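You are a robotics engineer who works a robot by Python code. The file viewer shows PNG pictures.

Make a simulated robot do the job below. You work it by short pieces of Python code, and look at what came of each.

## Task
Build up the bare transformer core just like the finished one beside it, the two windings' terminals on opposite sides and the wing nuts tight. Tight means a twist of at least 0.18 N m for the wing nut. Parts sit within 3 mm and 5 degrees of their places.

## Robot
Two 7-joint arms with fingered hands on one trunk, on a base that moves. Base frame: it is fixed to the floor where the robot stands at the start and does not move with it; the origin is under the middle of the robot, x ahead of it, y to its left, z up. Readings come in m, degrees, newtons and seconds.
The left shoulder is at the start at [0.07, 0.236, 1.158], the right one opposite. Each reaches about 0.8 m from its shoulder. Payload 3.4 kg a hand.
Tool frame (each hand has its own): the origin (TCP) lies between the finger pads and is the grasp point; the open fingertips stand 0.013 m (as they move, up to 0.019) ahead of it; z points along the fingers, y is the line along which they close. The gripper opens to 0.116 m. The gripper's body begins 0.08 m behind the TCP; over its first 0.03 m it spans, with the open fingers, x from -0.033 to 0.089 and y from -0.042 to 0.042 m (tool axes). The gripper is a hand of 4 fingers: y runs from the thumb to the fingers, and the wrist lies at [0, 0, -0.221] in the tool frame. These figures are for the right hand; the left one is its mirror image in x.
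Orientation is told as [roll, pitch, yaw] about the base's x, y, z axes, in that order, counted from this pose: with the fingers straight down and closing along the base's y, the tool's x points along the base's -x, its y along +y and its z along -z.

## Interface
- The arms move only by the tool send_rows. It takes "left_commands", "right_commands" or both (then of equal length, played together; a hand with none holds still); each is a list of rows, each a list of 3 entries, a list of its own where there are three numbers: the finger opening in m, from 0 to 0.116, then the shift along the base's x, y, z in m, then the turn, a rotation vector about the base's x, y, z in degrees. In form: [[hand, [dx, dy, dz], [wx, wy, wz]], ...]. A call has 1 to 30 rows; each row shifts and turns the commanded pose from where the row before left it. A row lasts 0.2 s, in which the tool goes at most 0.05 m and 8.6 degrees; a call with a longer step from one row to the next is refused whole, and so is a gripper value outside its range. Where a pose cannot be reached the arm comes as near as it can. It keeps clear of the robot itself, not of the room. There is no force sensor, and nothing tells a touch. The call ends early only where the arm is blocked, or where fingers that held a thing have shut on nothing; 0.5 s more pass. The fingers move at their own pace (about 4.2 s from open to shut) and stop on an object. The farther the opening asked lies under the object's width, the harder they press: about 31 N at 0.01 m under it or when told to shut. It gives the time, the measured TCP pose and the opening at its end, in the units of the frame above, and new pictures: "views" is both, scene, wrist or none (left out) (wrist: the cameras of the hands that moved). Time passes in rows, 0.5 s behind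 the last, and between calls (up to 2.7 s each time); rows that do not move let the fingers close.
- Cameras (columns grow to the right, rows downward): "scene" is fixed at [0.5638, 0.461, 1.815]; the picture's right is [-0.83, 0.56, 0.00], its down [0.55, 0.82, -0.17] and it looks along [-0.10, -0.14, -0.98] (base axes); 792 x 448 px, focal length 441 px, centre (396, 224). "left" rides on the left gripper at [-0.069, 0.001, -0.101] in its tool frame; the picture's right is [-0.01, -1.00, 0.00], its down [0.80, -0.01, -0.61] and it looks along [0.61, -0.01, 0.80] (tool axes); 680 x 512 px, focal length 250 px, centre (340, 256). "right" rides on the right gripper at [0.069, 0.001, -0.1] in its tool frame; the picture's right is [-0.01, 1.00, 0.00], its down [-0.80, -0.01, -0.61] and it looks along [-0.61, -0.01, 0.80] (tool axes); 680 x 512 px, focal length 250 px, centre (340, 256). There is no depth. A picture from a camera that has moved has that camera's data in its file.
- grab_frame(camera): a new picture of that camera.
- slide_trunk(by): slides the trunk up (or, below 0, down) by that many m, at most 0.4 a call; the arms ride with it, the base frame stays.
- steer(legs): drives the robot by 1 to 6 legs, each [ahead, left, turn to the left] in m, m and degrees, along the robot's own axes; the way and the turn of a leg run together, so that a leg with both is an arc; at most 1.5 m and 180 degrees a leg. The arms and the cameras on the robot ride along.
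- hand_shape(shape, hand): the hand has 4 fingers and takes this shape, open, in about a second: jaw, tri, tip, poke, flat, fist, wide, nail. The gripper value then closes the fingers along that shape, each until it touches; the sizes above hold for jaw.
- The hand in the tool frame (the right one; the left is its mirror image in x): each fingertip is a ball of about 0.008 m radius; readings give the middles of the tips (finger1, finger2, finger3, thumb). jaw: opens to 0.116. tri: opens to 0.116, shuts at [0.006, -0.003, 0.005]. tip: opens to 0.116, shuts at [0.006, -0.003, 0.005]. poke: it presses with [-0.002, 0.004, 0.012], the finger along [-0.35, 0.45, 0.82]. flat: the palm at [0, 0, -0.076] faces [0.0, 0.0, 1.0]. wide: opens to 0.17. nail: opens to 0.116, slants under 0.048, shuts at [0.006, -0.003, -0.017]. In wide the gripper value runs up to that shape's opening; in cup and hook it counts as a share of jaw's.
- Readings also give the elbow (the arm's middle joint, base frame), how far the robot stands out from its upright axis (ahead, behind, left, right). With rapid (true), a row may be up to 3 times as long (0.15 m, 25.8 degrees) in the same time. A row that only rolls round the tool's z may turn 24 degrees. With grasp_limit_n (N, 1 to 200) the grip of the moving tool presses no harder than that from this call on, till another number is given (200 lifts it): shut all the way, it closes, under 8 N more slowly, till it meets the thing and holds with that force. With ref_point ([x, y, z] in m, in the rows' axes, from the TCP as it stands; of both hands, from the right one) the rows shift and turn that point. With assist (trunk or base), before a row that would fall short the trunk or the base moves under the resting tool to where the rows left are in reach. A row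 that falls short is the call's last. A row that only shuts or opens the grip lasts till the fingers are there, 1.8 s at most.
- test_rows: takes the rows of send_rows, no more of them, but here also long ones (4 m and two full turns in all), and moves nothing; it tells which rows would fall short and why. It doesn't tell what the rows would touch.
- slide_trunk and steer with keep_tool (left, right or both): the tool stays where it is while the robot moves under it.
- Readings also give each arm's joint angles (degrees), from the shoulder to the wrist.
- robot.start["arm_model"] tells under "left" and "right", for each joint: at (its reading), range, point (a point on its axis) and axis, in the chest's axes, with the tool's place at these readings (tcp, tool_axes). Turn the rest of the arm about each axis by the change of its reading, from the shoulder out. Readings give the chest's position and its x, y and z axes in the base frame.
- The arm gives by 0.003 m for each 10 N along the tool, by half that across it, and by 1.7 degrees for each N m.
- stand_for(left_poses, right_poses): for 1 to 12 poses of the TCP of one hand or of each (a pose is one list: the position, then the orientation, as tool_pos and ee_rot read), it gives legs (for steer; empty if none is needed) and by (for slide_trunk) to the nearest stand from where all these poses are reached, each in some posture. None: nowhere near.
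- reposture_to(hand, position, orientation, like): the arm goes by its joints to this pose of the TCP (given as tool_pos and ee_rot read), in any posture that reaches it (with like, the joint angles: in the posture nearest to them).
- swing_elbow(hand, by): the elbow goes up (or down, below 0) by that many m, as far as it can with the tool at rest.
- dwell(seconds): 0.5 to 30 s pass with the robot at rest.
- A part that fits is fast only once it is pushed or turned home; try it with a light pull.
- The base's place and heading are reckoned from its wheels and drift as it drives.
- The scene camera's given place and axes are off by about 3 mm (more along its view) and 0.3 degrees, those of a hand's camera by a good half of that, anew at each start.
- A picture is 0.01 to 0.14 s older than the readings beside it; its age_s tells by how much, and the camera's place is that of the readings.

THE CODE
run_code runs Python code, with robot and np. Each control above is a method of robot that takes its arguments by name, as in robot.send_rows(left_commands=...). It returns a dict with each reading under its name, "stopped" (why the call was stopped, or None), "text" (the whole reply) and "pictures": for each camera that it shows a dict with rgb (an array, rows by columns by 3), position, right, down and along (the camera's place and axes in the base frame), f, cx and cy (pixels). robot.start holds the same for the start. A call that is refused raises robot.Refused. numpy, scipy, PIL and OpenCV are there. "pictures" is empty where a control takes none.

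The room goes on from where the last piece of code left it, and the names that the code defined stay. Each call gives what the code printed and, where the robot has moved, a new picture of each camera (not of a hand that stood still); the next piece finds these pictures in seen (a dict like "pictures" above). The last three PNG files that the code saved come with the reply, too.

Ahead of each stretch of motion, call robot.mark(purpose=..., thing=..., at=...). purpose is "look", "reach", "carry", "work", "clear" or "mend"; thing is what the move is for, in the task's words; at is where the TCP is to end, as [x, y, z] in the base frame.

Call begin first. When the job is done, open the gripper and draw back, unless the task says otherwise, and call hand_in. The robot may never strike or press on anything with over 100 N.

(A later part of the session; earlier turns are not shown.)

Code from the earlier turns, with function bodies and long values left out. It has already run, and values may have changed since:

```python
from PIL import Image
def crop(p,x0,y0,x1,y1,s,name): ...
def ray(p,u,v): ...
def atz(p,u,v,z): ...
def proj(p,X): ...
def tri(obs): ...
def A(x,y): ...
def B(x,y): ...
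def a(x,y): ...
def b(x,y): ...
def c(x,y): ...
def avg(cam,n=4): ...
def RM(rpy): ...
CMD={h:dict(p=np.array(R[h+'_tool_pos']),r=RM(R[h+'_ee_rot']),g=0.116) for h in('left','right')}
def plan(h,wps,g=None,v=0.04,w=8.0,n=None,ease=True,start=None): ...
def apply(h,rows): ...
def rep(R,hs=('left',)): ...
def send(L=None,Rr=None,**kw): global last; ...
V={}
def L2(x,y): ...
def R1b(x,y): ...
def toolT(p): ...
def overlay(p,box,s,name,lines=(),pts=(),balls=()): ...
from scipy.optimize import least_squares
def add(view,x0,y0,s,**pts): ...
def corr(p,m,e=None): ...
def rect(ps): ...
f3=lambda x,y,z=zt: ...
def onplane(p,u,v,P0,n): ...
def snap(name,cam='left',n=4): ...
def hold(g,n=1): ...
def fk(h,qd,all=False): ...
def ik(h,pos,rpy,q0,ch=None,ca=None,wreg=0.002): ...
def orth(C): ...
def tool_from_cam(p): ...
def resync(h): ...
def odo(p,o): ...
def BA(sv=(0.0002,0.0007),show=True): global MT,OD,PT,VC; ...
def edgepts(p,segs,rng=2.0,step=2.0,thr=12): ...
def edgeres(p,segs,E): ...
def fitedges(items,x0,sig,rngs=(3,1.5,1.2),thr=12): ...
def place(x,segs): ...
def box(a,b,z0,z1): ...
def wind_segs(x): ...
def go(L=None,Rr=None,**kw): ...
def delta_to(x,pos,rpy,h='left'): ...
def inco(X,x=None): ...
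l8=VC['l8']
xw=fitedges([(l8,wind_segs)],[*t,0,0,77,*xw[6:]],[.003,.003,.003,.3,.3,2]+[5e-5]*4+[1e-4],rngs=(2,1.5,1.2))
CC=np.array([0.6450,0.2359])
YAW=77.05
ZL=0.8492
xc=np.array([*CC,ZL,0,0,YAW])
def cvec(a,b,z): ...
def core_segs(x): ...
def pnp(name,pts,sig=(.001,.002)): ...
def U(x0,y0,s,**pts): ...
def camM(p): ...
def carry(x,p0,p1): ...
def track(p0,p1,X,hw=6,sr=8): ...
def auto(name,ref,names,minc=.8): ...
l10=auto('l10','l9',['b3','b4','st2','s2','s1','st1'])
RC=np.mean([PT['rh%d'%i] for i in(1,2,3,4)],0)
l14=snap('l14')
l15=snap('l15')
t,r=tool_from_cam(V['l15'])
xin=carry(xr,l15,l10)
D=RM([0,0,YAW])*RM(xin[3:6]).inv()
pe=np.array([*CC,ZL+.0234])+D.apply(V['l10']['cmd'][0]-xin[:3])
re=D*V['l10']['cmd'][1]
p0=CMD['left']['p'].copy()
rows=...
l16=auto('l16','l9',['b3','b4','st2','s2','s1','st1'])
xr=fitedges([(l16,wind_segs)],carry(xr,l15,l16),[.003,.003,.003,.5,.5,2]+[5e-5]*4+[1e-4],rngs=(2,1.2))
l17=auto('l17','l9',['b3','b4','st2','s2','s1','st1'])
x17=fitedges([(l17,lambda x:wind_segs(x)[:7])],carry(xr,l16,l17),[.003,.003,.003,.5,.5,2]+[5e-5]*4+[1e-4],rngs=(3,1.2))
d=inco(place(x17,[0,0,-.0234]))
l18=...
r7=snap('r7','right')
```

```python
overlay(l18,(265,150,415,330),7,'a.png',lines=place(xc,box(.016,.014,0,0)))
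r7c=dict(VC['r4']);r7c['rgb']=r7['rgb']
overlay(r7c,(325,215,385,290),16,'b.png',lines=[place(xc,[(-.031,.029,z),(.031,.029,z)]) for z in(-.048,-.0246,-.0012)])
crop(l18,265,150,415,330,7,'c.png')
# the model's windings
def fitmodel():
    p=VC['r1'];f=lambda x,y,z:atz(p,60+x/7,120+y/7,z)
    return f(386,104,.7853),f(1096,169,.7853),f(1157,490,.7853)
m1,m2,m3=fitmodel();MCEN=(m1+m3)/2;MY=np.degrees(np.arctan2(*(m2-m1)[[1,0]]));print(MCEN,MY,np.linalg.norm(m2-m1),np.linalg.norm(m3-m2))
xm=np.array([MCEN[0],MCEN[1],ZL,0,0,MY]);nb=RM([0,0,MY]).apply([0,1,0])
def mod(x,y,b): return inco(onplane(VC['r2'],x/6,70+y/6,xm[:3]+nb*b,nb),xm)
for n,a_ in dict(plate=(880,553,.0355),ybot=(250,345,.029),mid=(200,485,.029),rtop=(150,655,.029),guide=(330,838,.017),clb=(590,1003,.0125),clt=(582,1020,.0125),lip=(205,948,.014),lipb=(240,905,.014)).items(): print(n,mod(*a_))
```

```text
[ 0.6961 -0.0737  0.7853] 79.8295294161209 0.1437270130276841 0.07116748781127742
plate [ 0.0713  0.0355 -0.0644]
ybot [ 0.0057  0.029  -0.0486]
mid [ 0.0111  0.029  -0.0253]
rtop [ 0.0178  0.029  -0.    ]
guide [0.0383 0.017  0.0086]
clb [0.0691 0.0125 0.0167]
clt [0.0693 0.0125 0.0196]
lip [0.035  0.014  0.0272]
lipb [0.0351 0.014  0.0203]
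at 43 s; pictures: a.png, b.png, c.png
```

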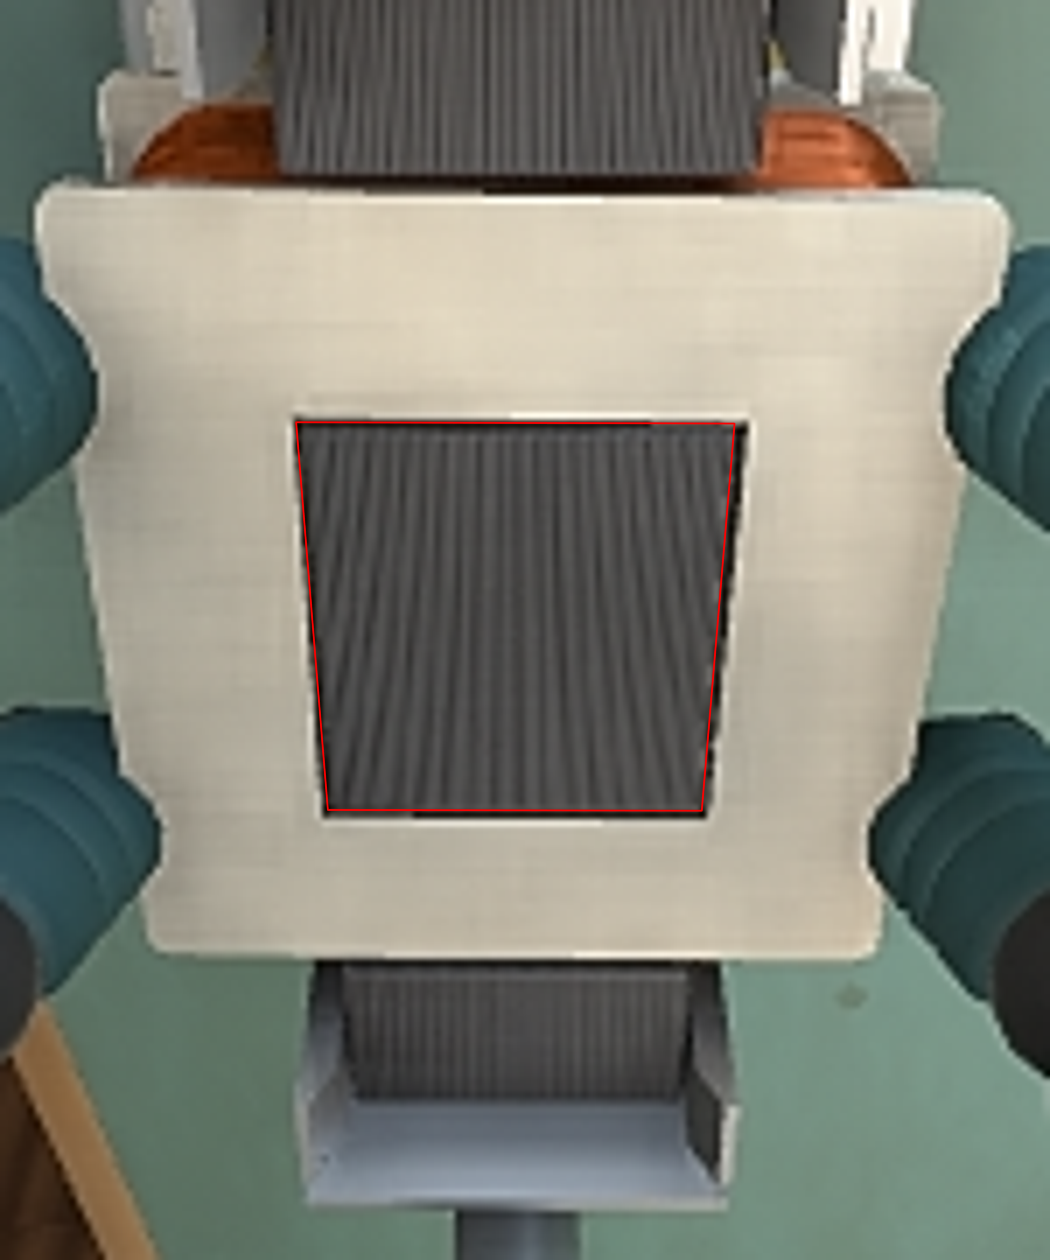

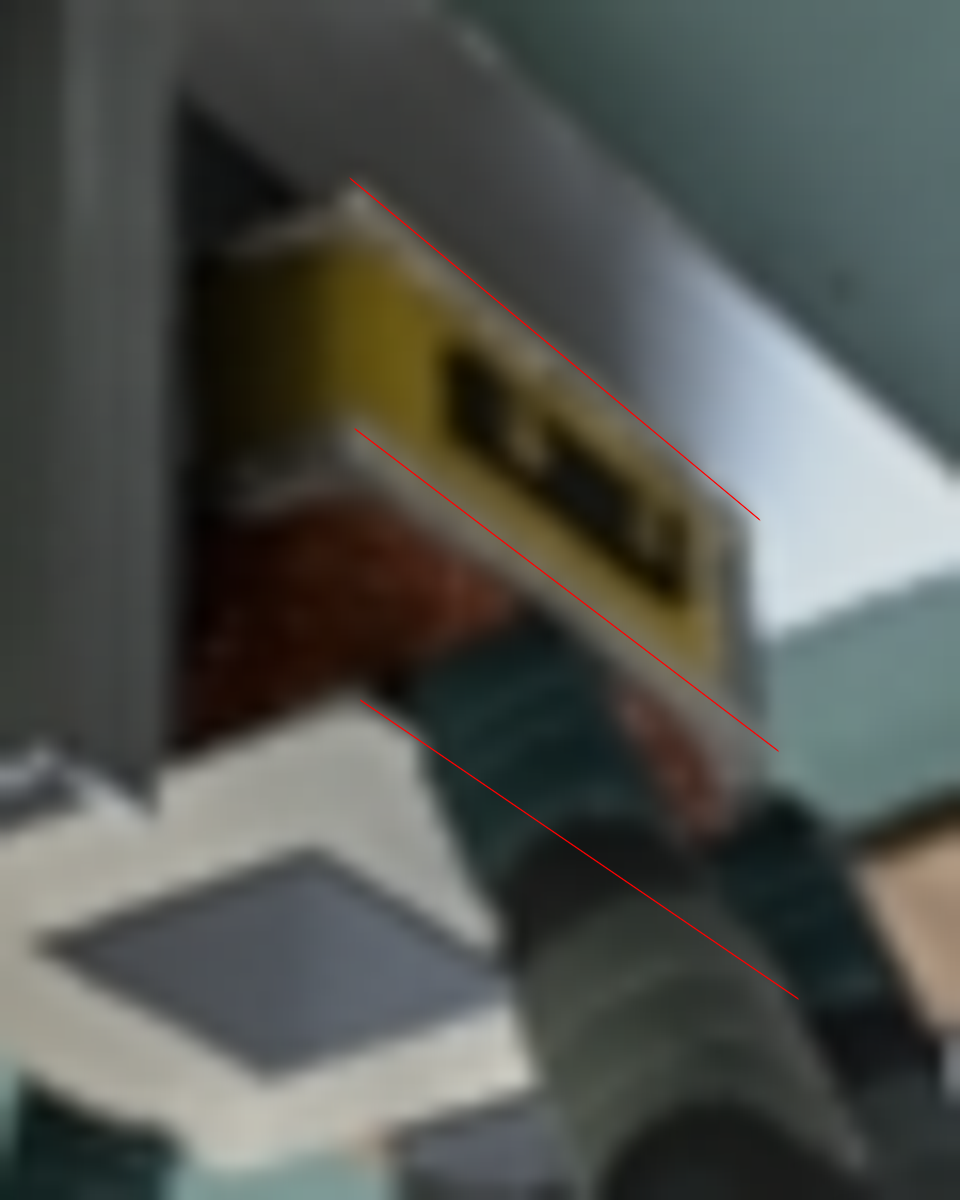

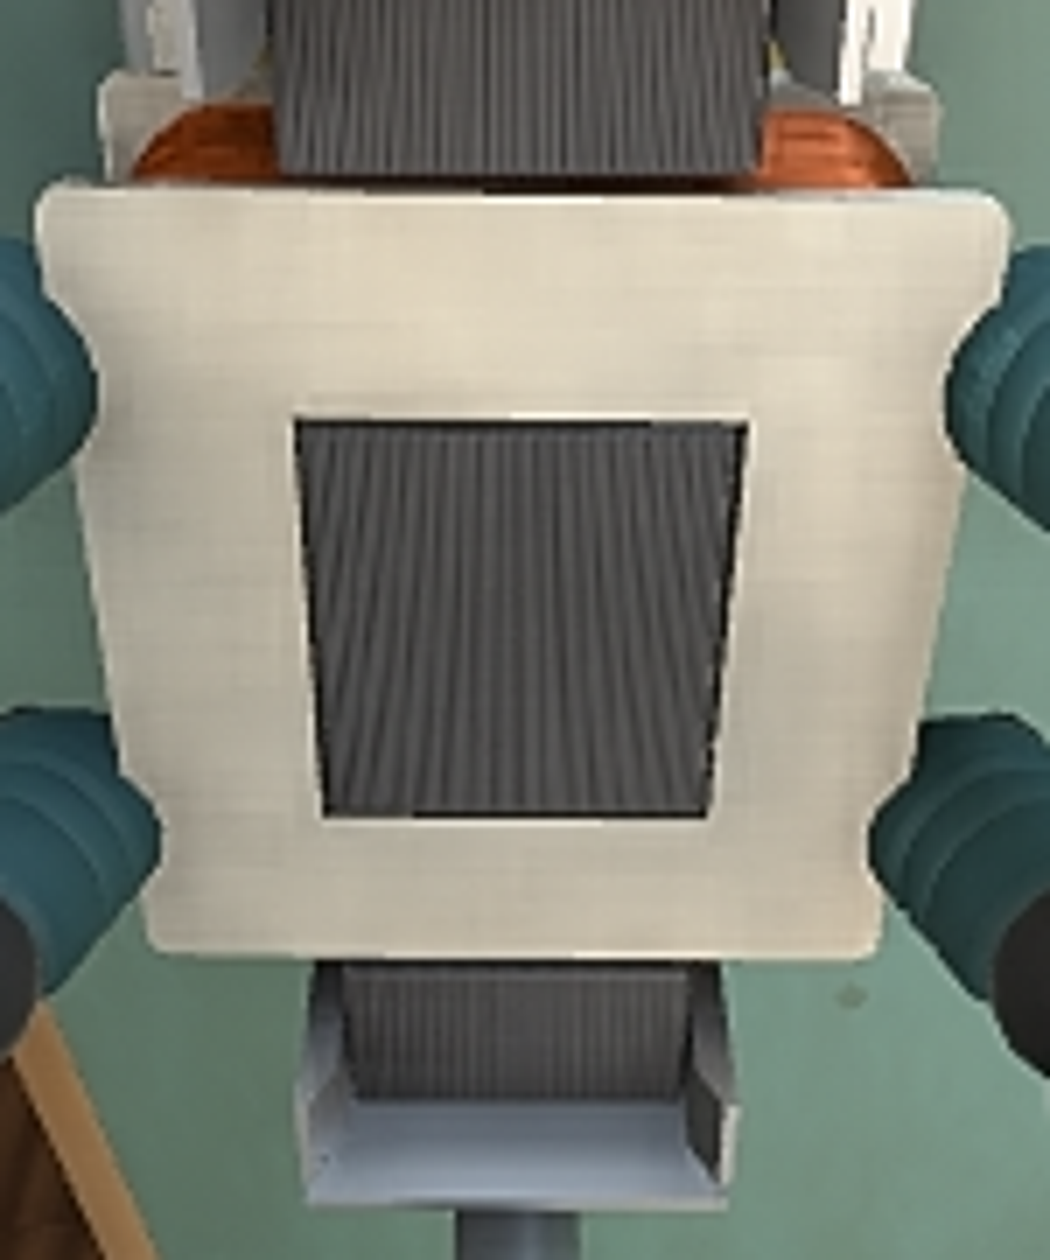

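```python
KC=(PT['k2']+PT['k4'])/2;KY=np.degrees(np.arctan2(*(PT['k2']-PT['k1'])[[1,0]]));print(KC,KY)
robot.mark(purpose='clear',thing='copper winding',at=[CC[0],CC[1],0.90])
p0=CMD['left']['p'].copy()
go(hold(0.067,1)+plan('left',[(p0+cvec(0,0,.03),None),(p0+cvec(.02,0,.058),None)],g=0.067,v=.02))
snap('l19');l19=auto('l19','l7',['b3','b4','st2','s2','s1','st1']);r8=snap('r8','right')
robot.mark(purpose='reach',thing='yoke of the core',at=[KC[0],KC[1],0.8035])
go(plan('left',[([.735,.47,.885],[0,0,97]),([KC[0],KC[1]-.005,.86],[0,0,KY]),([KC[0],KC[1],.832],[0,0,KY])],g=.045,v=[.04,.03,.015]))
l20=snap('l20');crop(l20,200,80,480,340,4,'a.png')
crop(l19,265,130,415,310,7,'c.png')
Image.fromarray(np.hstack([np.array(Image.fromarray(p['rgb']).crop((325,215,385,295)).resize((720,960),Image.BICUBIC)) for p in(r7,r8)])).save('b.png')
```

```text
[0.7552 0.528  0.8042] 101.36351964852132
t 44.9 stopped None
left [0.6506, 0.2536, 0.9067] [-0.3, 0.1, 76.9] open 0.0667 | cmd [0.6503 0.2551 0.9047] [-0.  -0.2 77. ] 
  q [-37.9, 105.9, 28.2, 130.5, -87.6, 73.6, 63.9] elbow [0.5524, 0.5308, 1.2132] 
  tips [[-0.0187, 0.0416, 0.0057], [0.0192, 0.0418, 0.0051], [0.0194, -0.0414, 0.004], [-0.0183, -0.0412, 0.004]]
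["left joints allow a turn about the tool's z of: [230.0, -110.0]"]
l19 cam in cmd frame [-0.068   0.0001 -0.0998] [-0.0051 -1.0001 -0.0032] [ 0.6108 -0.0056  0.7918]
skip st1 0.56
l19 corr [-0.0004  0.0001 -0.0004 -0.0021  0.0005 -0.0011] res [-0.1 -0.3  0.1  0.1 -0.  -0.2  0.3  0.3 -0.2  0.2]
r8 cam in cmd frame [ 0.0694  0.0007 -0.1007] [-0.0094  1.     -0.0008] [-0.6082 -0.0052  0.7938]
t 47.7 stopped None
left [0.7566, 0.5271, 0.8332] [-0.1, -0.1, 101.4] open 0.0449 | cmd [0.7552 0.528  0.832 ] [  0.    0.  101.4] 
  q [-36.5, 66.4, 37.4, 91.9, -109.1, 89.0, 27.3] elbow [0.4532, 0.5828, 1.0666] 
  tips [[-0.0191, 0.0306, 0.0053], [0.0185, 0.0311, 0.0053], [0.0192, -0.0302, 0.0052], [-0.0189, -0.0313, 0.005]]
["left joints allow a turn about the tool's z of: [200.0, -160.0]"]
l20 cam in cmd frame [-0.069  -0.0009 -0.0993] [-0.0103 -0.9999 -0.002 ] [ 0.6036 -0.0077  0.7973]
at 48 s; pictures: scene, left, a.png, c.png, b.png
```

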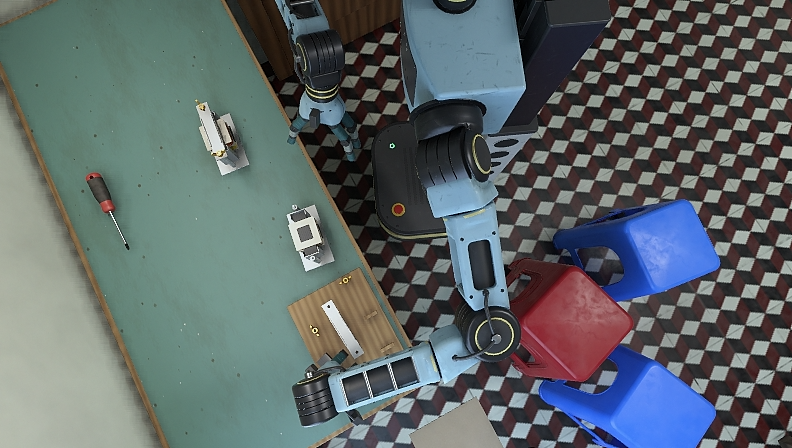

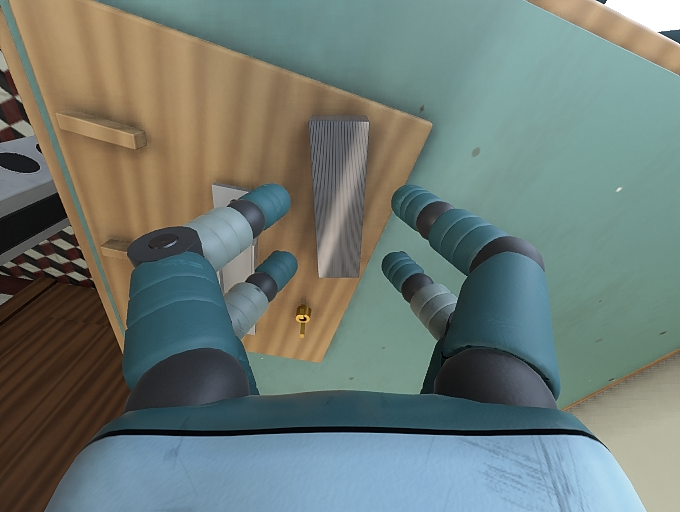

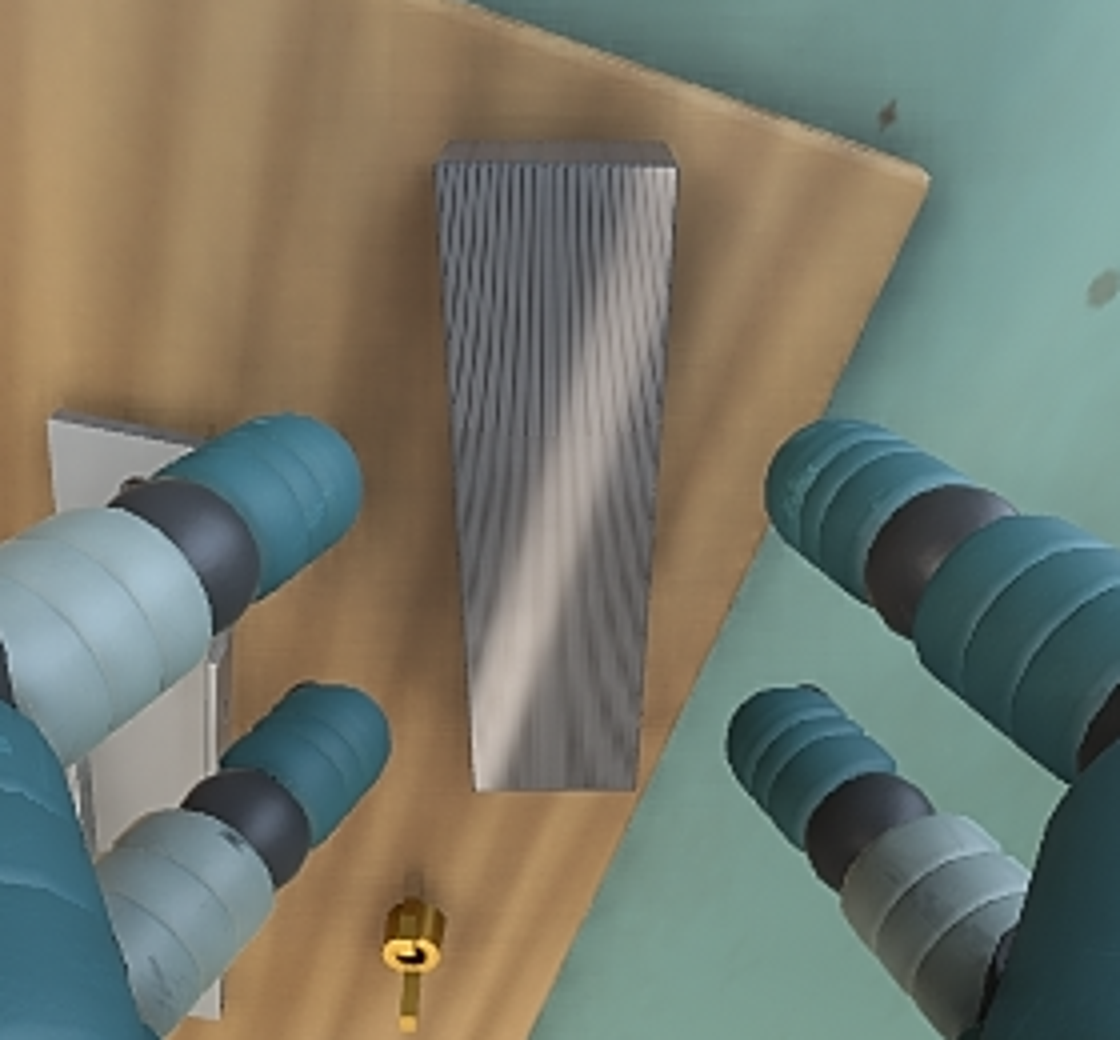

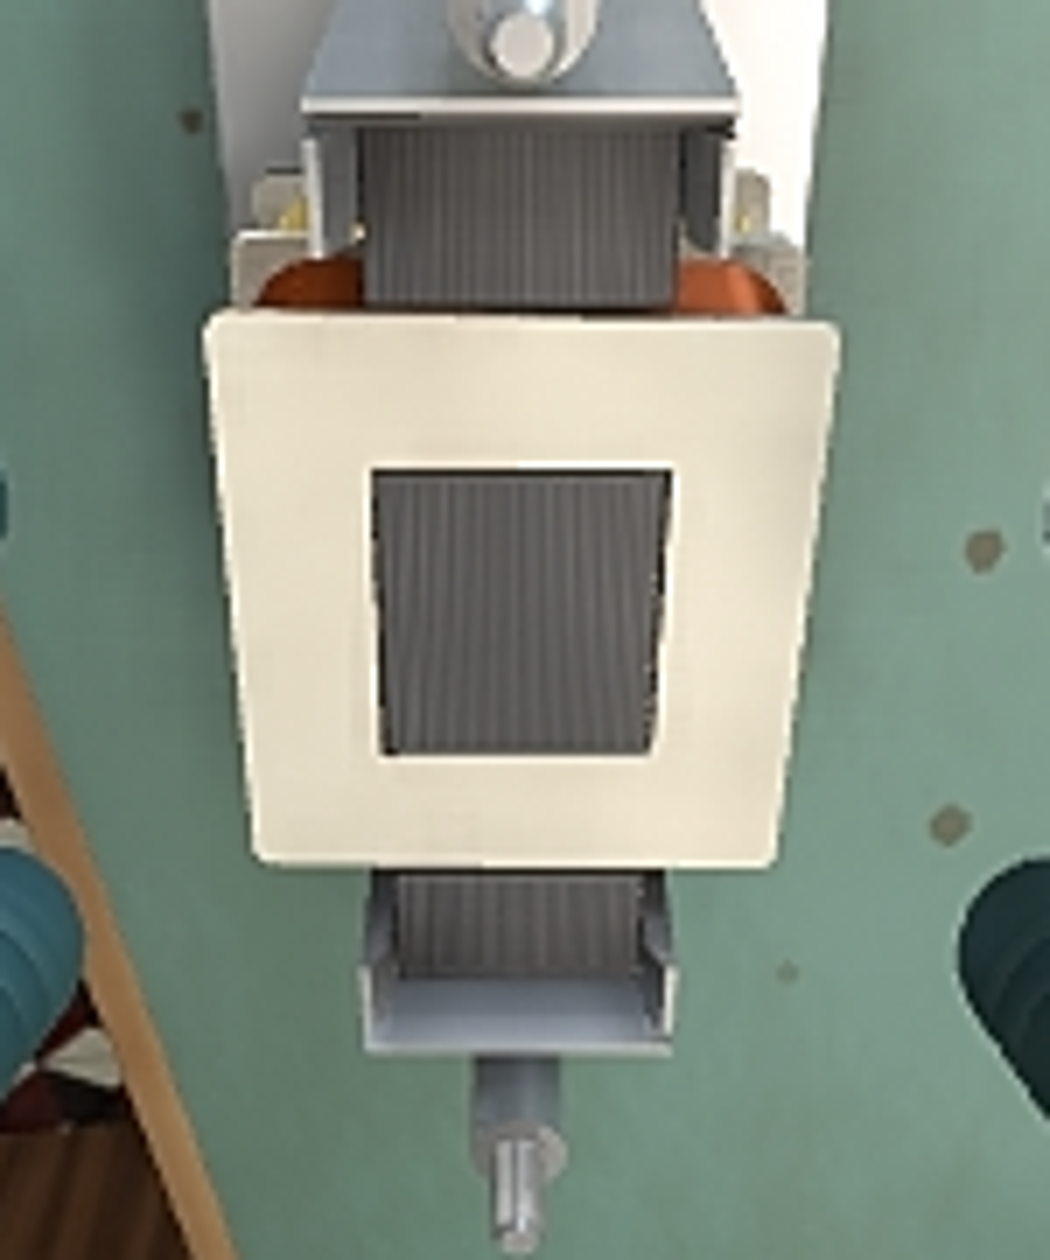

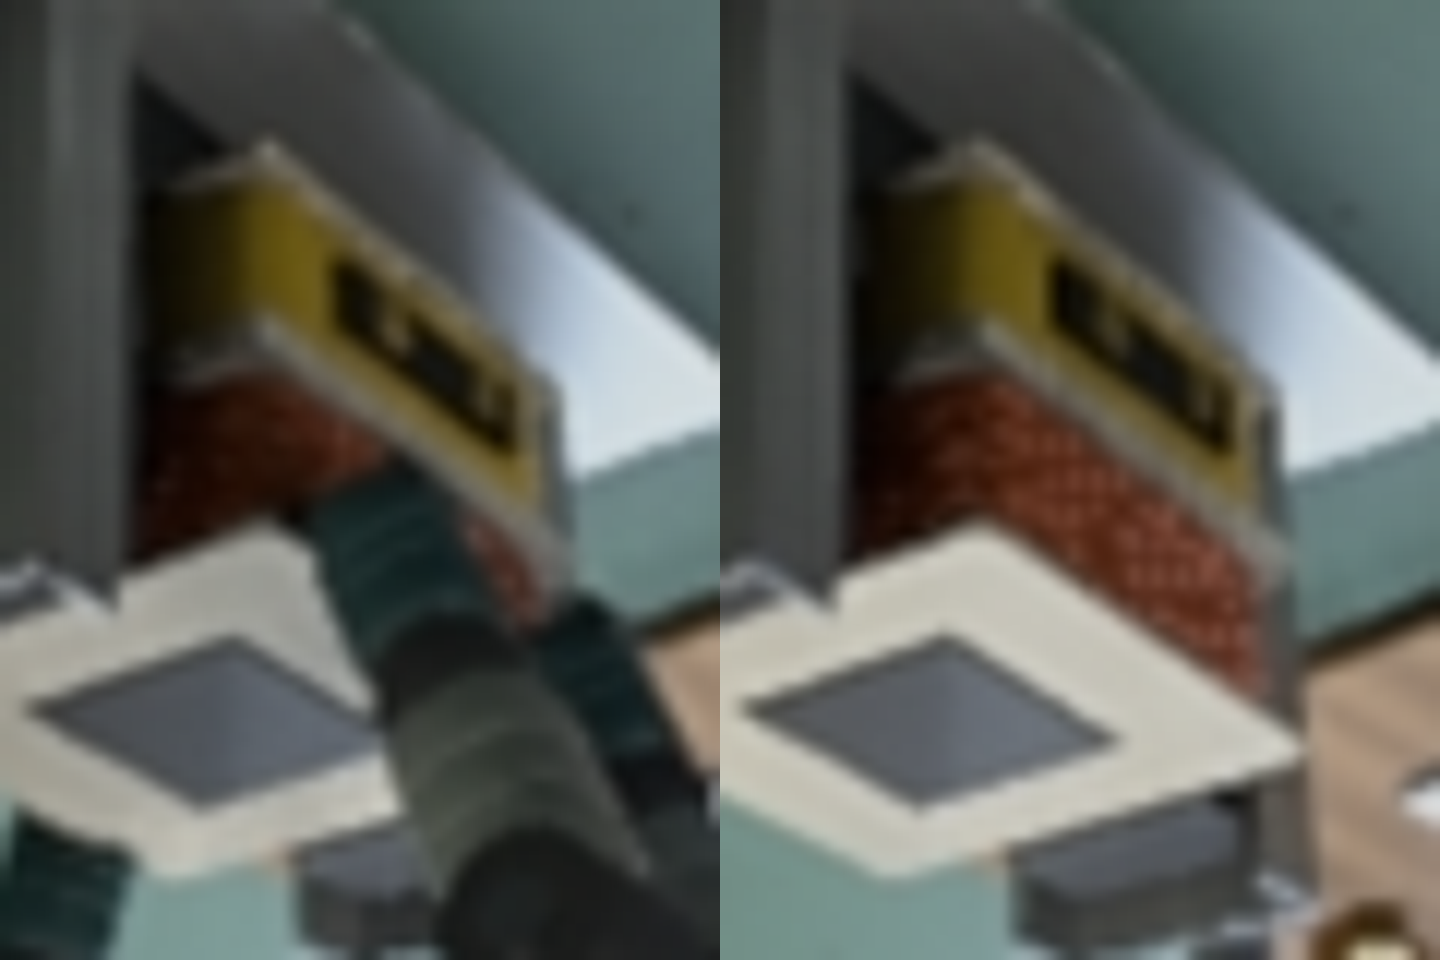

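```python
def yoke_segs(x):
    a,b,H=x[6:9]
    return place(x,[[(a,-.012,0),(a,.012,0)],[(-a,-.012,0),(-a,.012,0)],[(a,-.012,-H),(a,.012,-H)]]+[[(u,s*b,0),(w,s*b,0)] for s in(1,-1) for u,w in((.046,.03),(.008,-.006),(-.036,-.046))])
xk=fitedges([(l20,yoke_segs)],[*KC,0,0,KY,.048,.014,.016],[.003,.003,.002,.2,.2,2,1e-4,1e-4,3e-4],rngs=(4,2,1.2));print(xk)
t,r=tool_from_cam(V['l20']);print(t,xk[:3]-t)
d=xk[:3]-t+[.0004,0,-.001]
assert np.abs(d[:2]).max()<.003 and abs(d[2]+.028)<.003
go(plan('left',[(CMD['left']['p']+d,None)],v=.008)+hold(.01,2),grasp_limit_n=20)
l21=snap('l21')
xk=fitedges([(l21,yoke_segs)],xk,[.003,.003,.003,.3,.5,2,1e-5,1e-5,1e-4],rngs=(4,2,1.2));print(xk,tool_from_cam(V['l21'])[0])
overlay(l21,(250,110,430,330),5,'a.png',lines=yoke_segs(xk))
```

```text
n [124] rms [0.52]
[  0.7566   0.5266   0.7954   0.0006   6.9664 101.2292   0.048    0.0144
   0.0159]
[0.7569 0.5293 0.8303] [-0.0003 -0.0027 -0.0349]
Traceback (most recent call last):
  File "code39", line 8, in <module>
    assert np.abs(d[:2]).max()<.003 and abs(d[2]+.028)<.003
           ^^^^^^^^^^^^^^^^^^^^^^^^^^^^^^^^^^^^^^^^^^^^^^^^
AssertionError
at 48 s; pictures: none, as the robot has not moved
```

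```python
def yoke_segs(x):
    a,b,H=x[6:9]
    return place(x,[[(-a,-.012,0),(-a,.012,0)],[(a,-.012,-H),(a,.012,-H)]]+[[(u,s*b,0),(w,s*b,0)] for s in(1,-1) for u,w in((.046,.03),(.008,-.006),(-.036,-.046))])
print(rect([atz(l20,200+x/4,80+y/4,.803) for x,y in((474,790),(436,160),(679,165),(635,791))]))
xk=fitedges([(l20,yoke_segs)],[*KC,0,0,KY,.048,.014,.016],[.003,.003,.0005,.05,.05,2,1e-5,1e-5,1e-4],rngs=(4,2,1.2));print(xk)
t,r=tool_from_cam(V['l20']);print(t,xk[:3]-t)
d=xk[:3]-t+[.0004,0,-.001]
assert np.abs(d[:2]).max()<.003 and abs(d[2]+.028)<.0025
go(plan('left',[(CMD['left']['p']+d,None)],v=.008)+hold(.01,2),grasp_limit_n=20)
l21=snap('l21')
xk=fitedges([(l21,yoke_segs)],xk,[.003,.003,.001,.05,.05,2,1e-5,1e-5,1e-4],rngs=(4,2,1.2));print(xk,tool_from_cam(V['l21'])[0])
overlay(l21,(250,110,430,330),5,'a.png',lines=yoke_segs(xk))
```

```text
(array([0.7559, 0.5287, 0.803 ]), array([0.0959, 0.0277]), array([101.53, 101.14]))
 n [97] rms [0.62]
[  0.7567   0.5253   0.7993  -0.0011   0.0184 101.5567   0.048    0.014
   0.016 ]
[0.7569 0.5293 0.8303] [-0.0002 -0.004  -0.031 ]
Traceback (most recent call last):
  File "code40", line 9, in <module>
    assert np.abs(d[:2]).max()<.003 and abs(d[2]+.028)<.0025
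           ^^^^^^^^^^^^^^^^^^^^^^^^^^^^^^^^^^^^^^^^^^^^^^^^^
AssertionError
at 48 s; pictures: none, as the robot has not moved
```

```python
d=np.array([.7559,.5287,.803])-t+[.0004,0,-.001];print(d)
go(plan('left',[(CMD['left']['p']+d,None)],v=.008)+hold(.01,2),grasp_limit_n=20)
l21=snap('l21')
crop(l21,250,110,430,330,6,'a.png')
```

```text
[-0.0006 -0.0006 -0.0283]
t 50.8 stopped None
left [0.7557, 0.5281, 0.8035] [-0.1, 0.0, 101.4] open 0.0243 | cmd [0.7546 0.5274 0.8037] [  0.    0.  101.4] 
  q [-35.6, 66.3, 32.2, 90.1, -109.5, 84.4, 27.3] elbow [0.4531, 0.5814, 1.0662] 
  tips [[-0.0193, 0.0187, 0.0039], [0.0184, 0.0189, 0.0035], [0.0188, -0.0199, 0.004], [-0.019, -0.0186, 0.0042]]
["left joints allow a turn about the tool's z of: [200.0, -170.0]"]
l21 cam in cmd frame [-0.0684 -0.0001 -0.1013] [-0.0102 -0.9999 -0.0037] [ 0.6054 -0.0091  0.796 ]
at 51 s; pictures: scene, left, a.png
```

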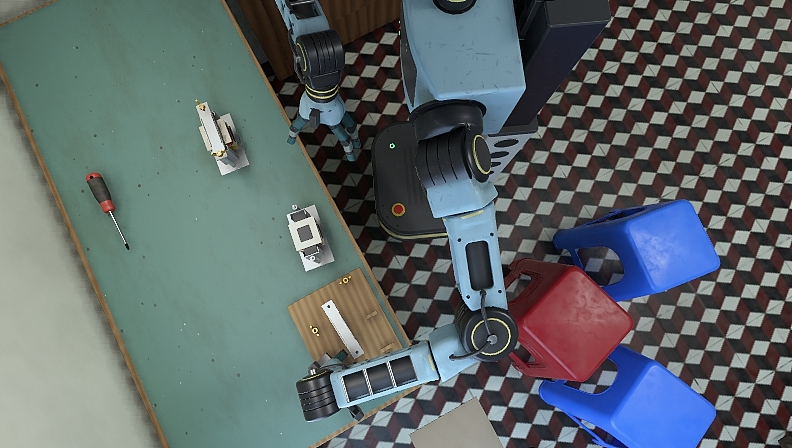

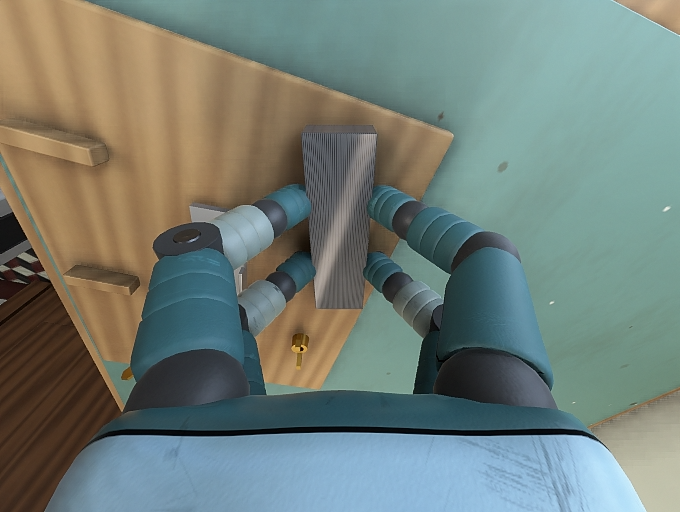

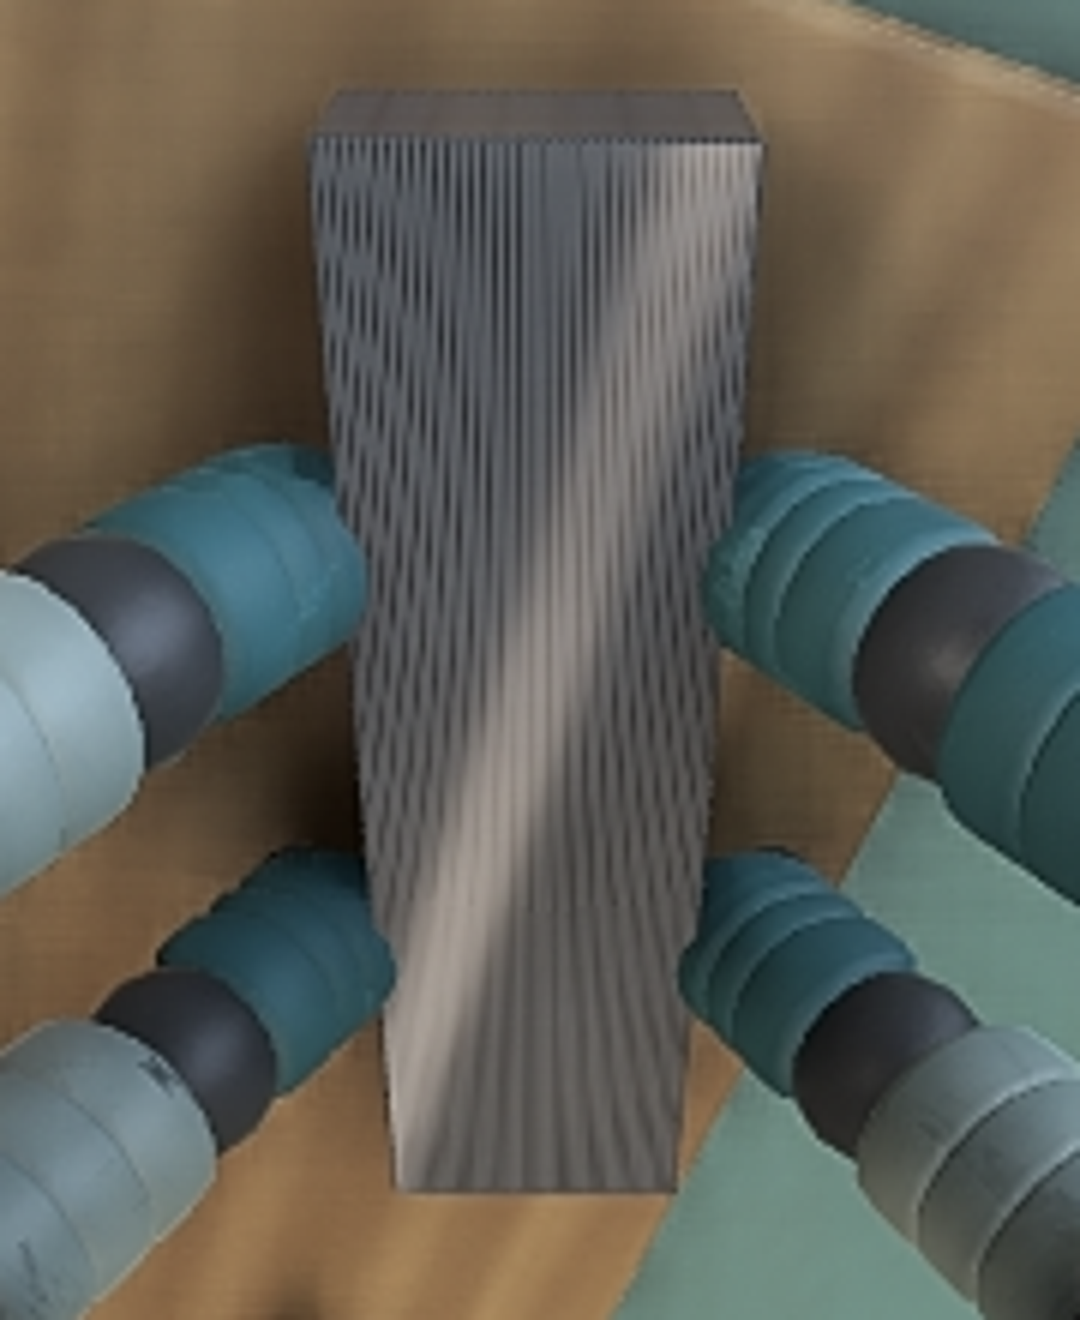

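```python
def fitpts(p,obj,uv,x0,sig):
    obj=np.array(obj);uv=np.array(uv);x0=np.array(x0,float);sig=np.array(sig)
    s=least_squares(lambda x:np.r_[((proj(p,place(x,obj))-uv)/.3).ravel(),(x-x0)/sig],x0,x_scale=sig);print(' res',np.round(s.fun[:-6]*.3,1));return s.x
YO=[(.048,.014,0),(.048,-.014,0),(-.048,-.014,0),(-.048,.014,0),(.048,.014,-.016),(.048,-.014,-.016)]
YUV=np.array([(308,137),(767,141),(677,1194),(395,1191),(334,89),(740,92)])/6+[250,110]
xk=fitpts(l21,YO,YUV,[*KC,0,0,KY],[.003,.003,.003,.2,.3,2]);print(xk,tool_from_cam(V['l21'])[0])
xin=carry(xk,l21,l10);print('would sit at',xin[:6])
D=RM([0,0,YAW])*RM(xin[3:6]).inv();pe=np.array([*CC,ZL+.016])+D.apply(V['l10']['cmd'][0]-xin[:3]);re=D*V['l10']['cmd'][1];print(pe,re.as_euler('xyz',degrees=True))
robot.mark(purpose='carry',thing='yoke of the core',at=pe.tolist())
p0=CMD['left']['p'].copy()
go(plan('left',[(p0+[0,0,.03],None),([.735,.48,.88],[0,0,97]),([.672,.33,.916],[0,0,82]),(pe+cvec(.008,0,.046),re),(pe+[0,0,.034],re),(pe+[0,0,.0135],re)],v=[.012,.03,.035,.025,.012,.007]))
snap('l22');l22=auto('l22','l16',['b3','b4','st2','s2','s1','st1'])
x22=carry(xk,l21,l22);print(x22,inco(place(x22,[0,0,-.016])))
overlay(l22,(250,40,430,350),4,'a.png',pts=place(x22,YO))
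r9=snap('r9','right');crop(r9,280,185,420,345,7,'b.png')
```

```text
res [-0.   0.3  0.  -0.2 -0.2 -0.2 -0.   0.3  0.3  0.  -0.2 -0.2]
[  0.7552   0.5272   0.8049  -0.0605  -0.1199 101.739 ] [0.7559 0.5277 0.8042]
would sit at [ 0.6448  0.2358  0.8734  0.0626 -0.1822 77.2862]
[0.6457 0.2358 0.8637] [ 0.0285  0.0057 76.7715]
t 55.5 stopped None
left [0.6463, 0.2365, 0.8784] [-0.1, 0.2, 77.1] open 0.0249 | cmd [0.6457 0.2358 0.8772] [ 0.   0.  76.8] 
  q [-45.4, 113.3, 29.4, 129.2, -88.7, 65.5, 68.5] elbow [0.5728, 0.5081, 1.223] 
  tips [[-0.0193, 0.0187, 0.0039], [0.0184, 0.0189, 0.0035], [0.0188, -0.0199, 0.004], [-0.019, -0.0186, 0.0042]]
["left joints allow a turn about the tool's z of: [240.0, -100.0]"]
l22 cam in cmd frame [-0.0694 -0.0002 -0.0998] [-0.0121 -0.9999 -0.0024] [ 0.6093 -0.0093  0.7929]
l22 corr [-0.0018  0.0012 -0.0015 -0.0003 -0.0002 -0.0011] res [-0.  -0.1  0.1 -0.1 -0.1 -0.  -0.   0.1 -0.1  0.1  0.   0. ]
[ 0.6446  0.2361  0.8792  0.0917  0.191  77.3001] [0.0001 0.0005 0.014 ]
r9 cam in cmd frame [ 0.0692  0.0005 -0.1006] [-0.0094  1.     -0.0006] [-0.6079 -0.0054  0.794 ]
at 56 s; pictures: scene, left, a.png, b.png
```

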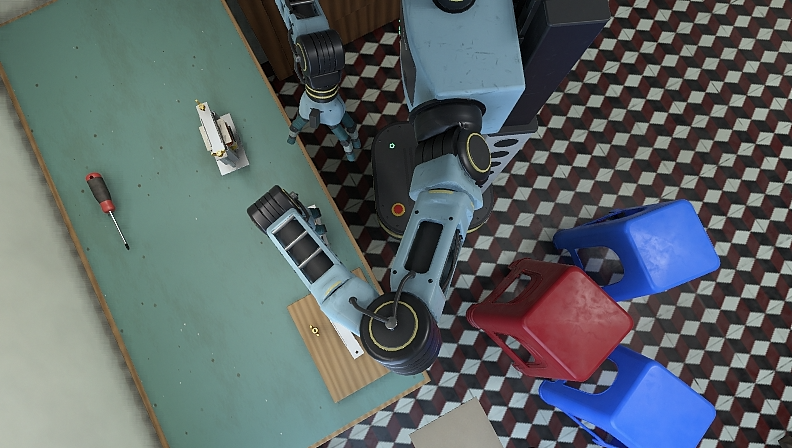

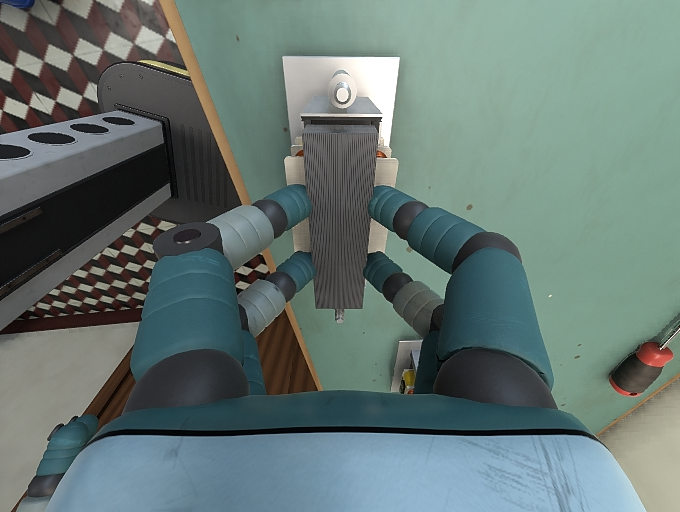

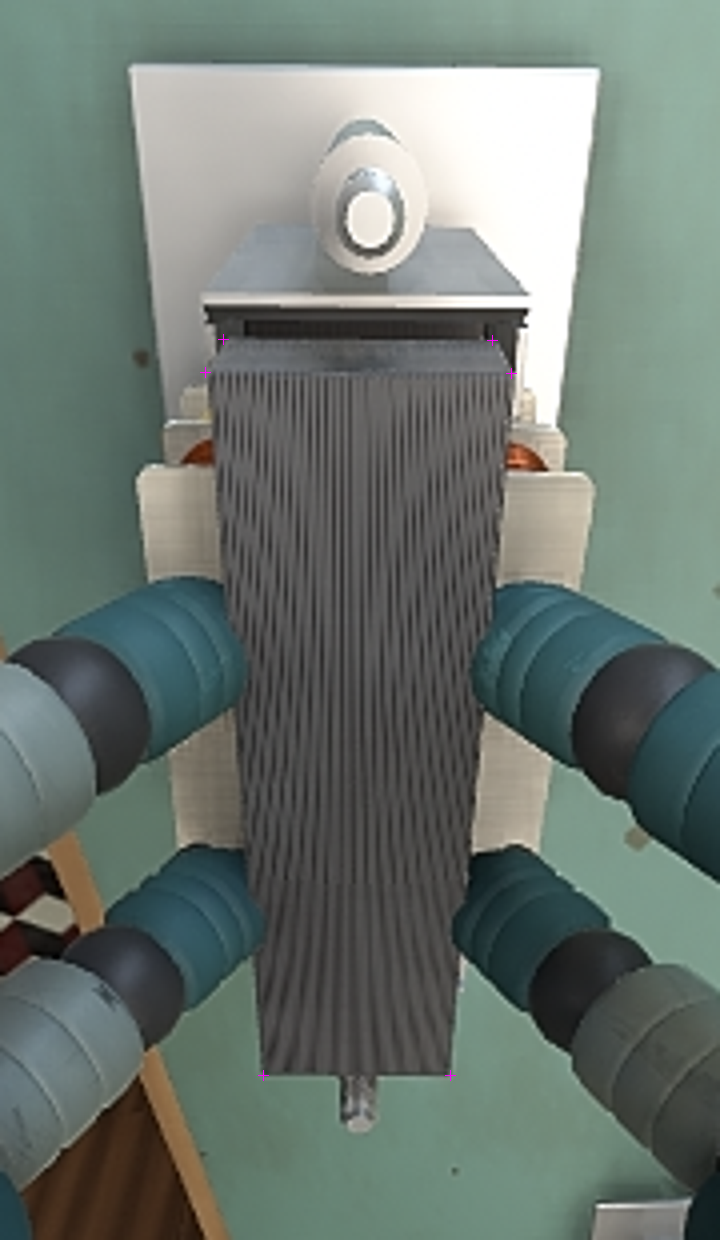

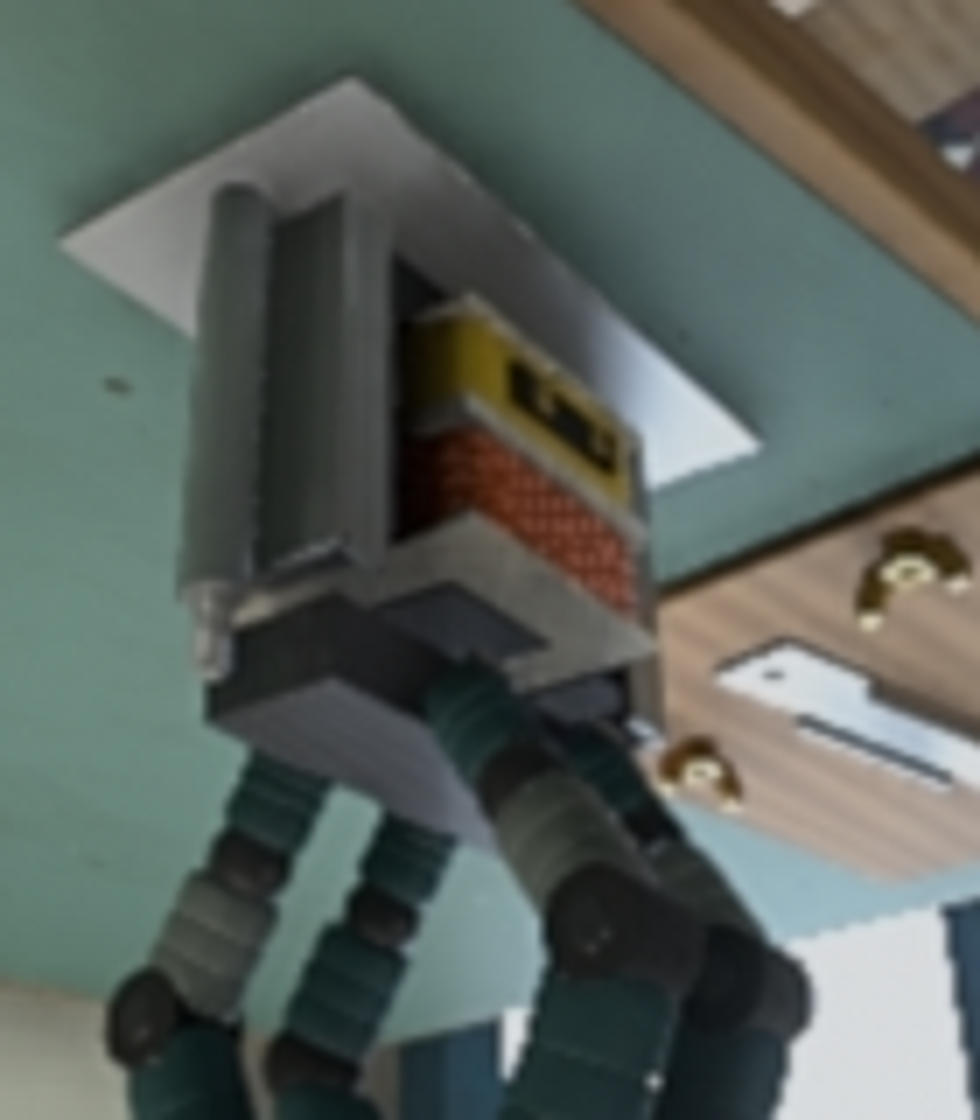

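```python
p0=CMD['left']['p'].copy();r_=RM([0,0,-.25])*CMD['left']['r']
go(plan('left',[(p0+cvec(0,-.0004,-.003),r_),(p0+cvec(0,-.0004,-.0148),r_)],v=.003))
snap('l23');l23=auto('l23','l17',['b3','b4','st2','s2','s1','st1'])
x23=carry(xk,l21,l23);print(x23,inco(place(x23,[0,0,-.016])))
overlay(l23,(250,40,430,350),4,'a.png',pts=place(x23,YO))
r10=snap('r10','right');crop(r10,280,185,420,345,7,'b.png')
crop(l15,410,0,640,270,4,'c.png')
```

```text
t 57.0 stopped None
left [0.6458, 0.2344, 0.8643] [0.1, 0.2, 76.6] open 0.0247 | cmd [0.6461 0.2357 0.8624] [ 0.   0.  76.5] 
  q [-48.0, 115.0, 29.0, 128.2, -90.0, 62.8, 68.8] elbow [0.5749, 0.4994, 1.2235] 
  tips [[-0.0193, 0.0187, 0.0039], [0.0184, 0.0189, 0.0035], [0.0188, -0.0199, 0.004], [-0.019, -0.0186, 0.0042]]
["left joints allow a turn about the tool's z of: [240.0, -100.0]"]
l23 cam in cmd frame [-0.0687 -0.0003 -0.1026] [-0.0107 -1.     -0.0019] [ 0.6084 -0.008   0.7937]
l23 corr [-0.0011  0.0003 -0.     -0.002  -0.0005 -0.0004] res [ 0.1  0.1 -0.   0.1 -0.  -0.1  0.   0.  -0.1  0.   0.   0. ]
[ 0.6453  0.2351  0.8654  0.1046  0.2151 76.9238] [-0.0007 -0.0004  0.0002]
r10 cam in cmd frame [ 0.0693  0.0008 -0.1007] [-0.0092  1.     -0.0004] [-0.608  -0.0053  0.7939]
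at 57 s; pictures: scene, left, a.png, b.png, c.png
```

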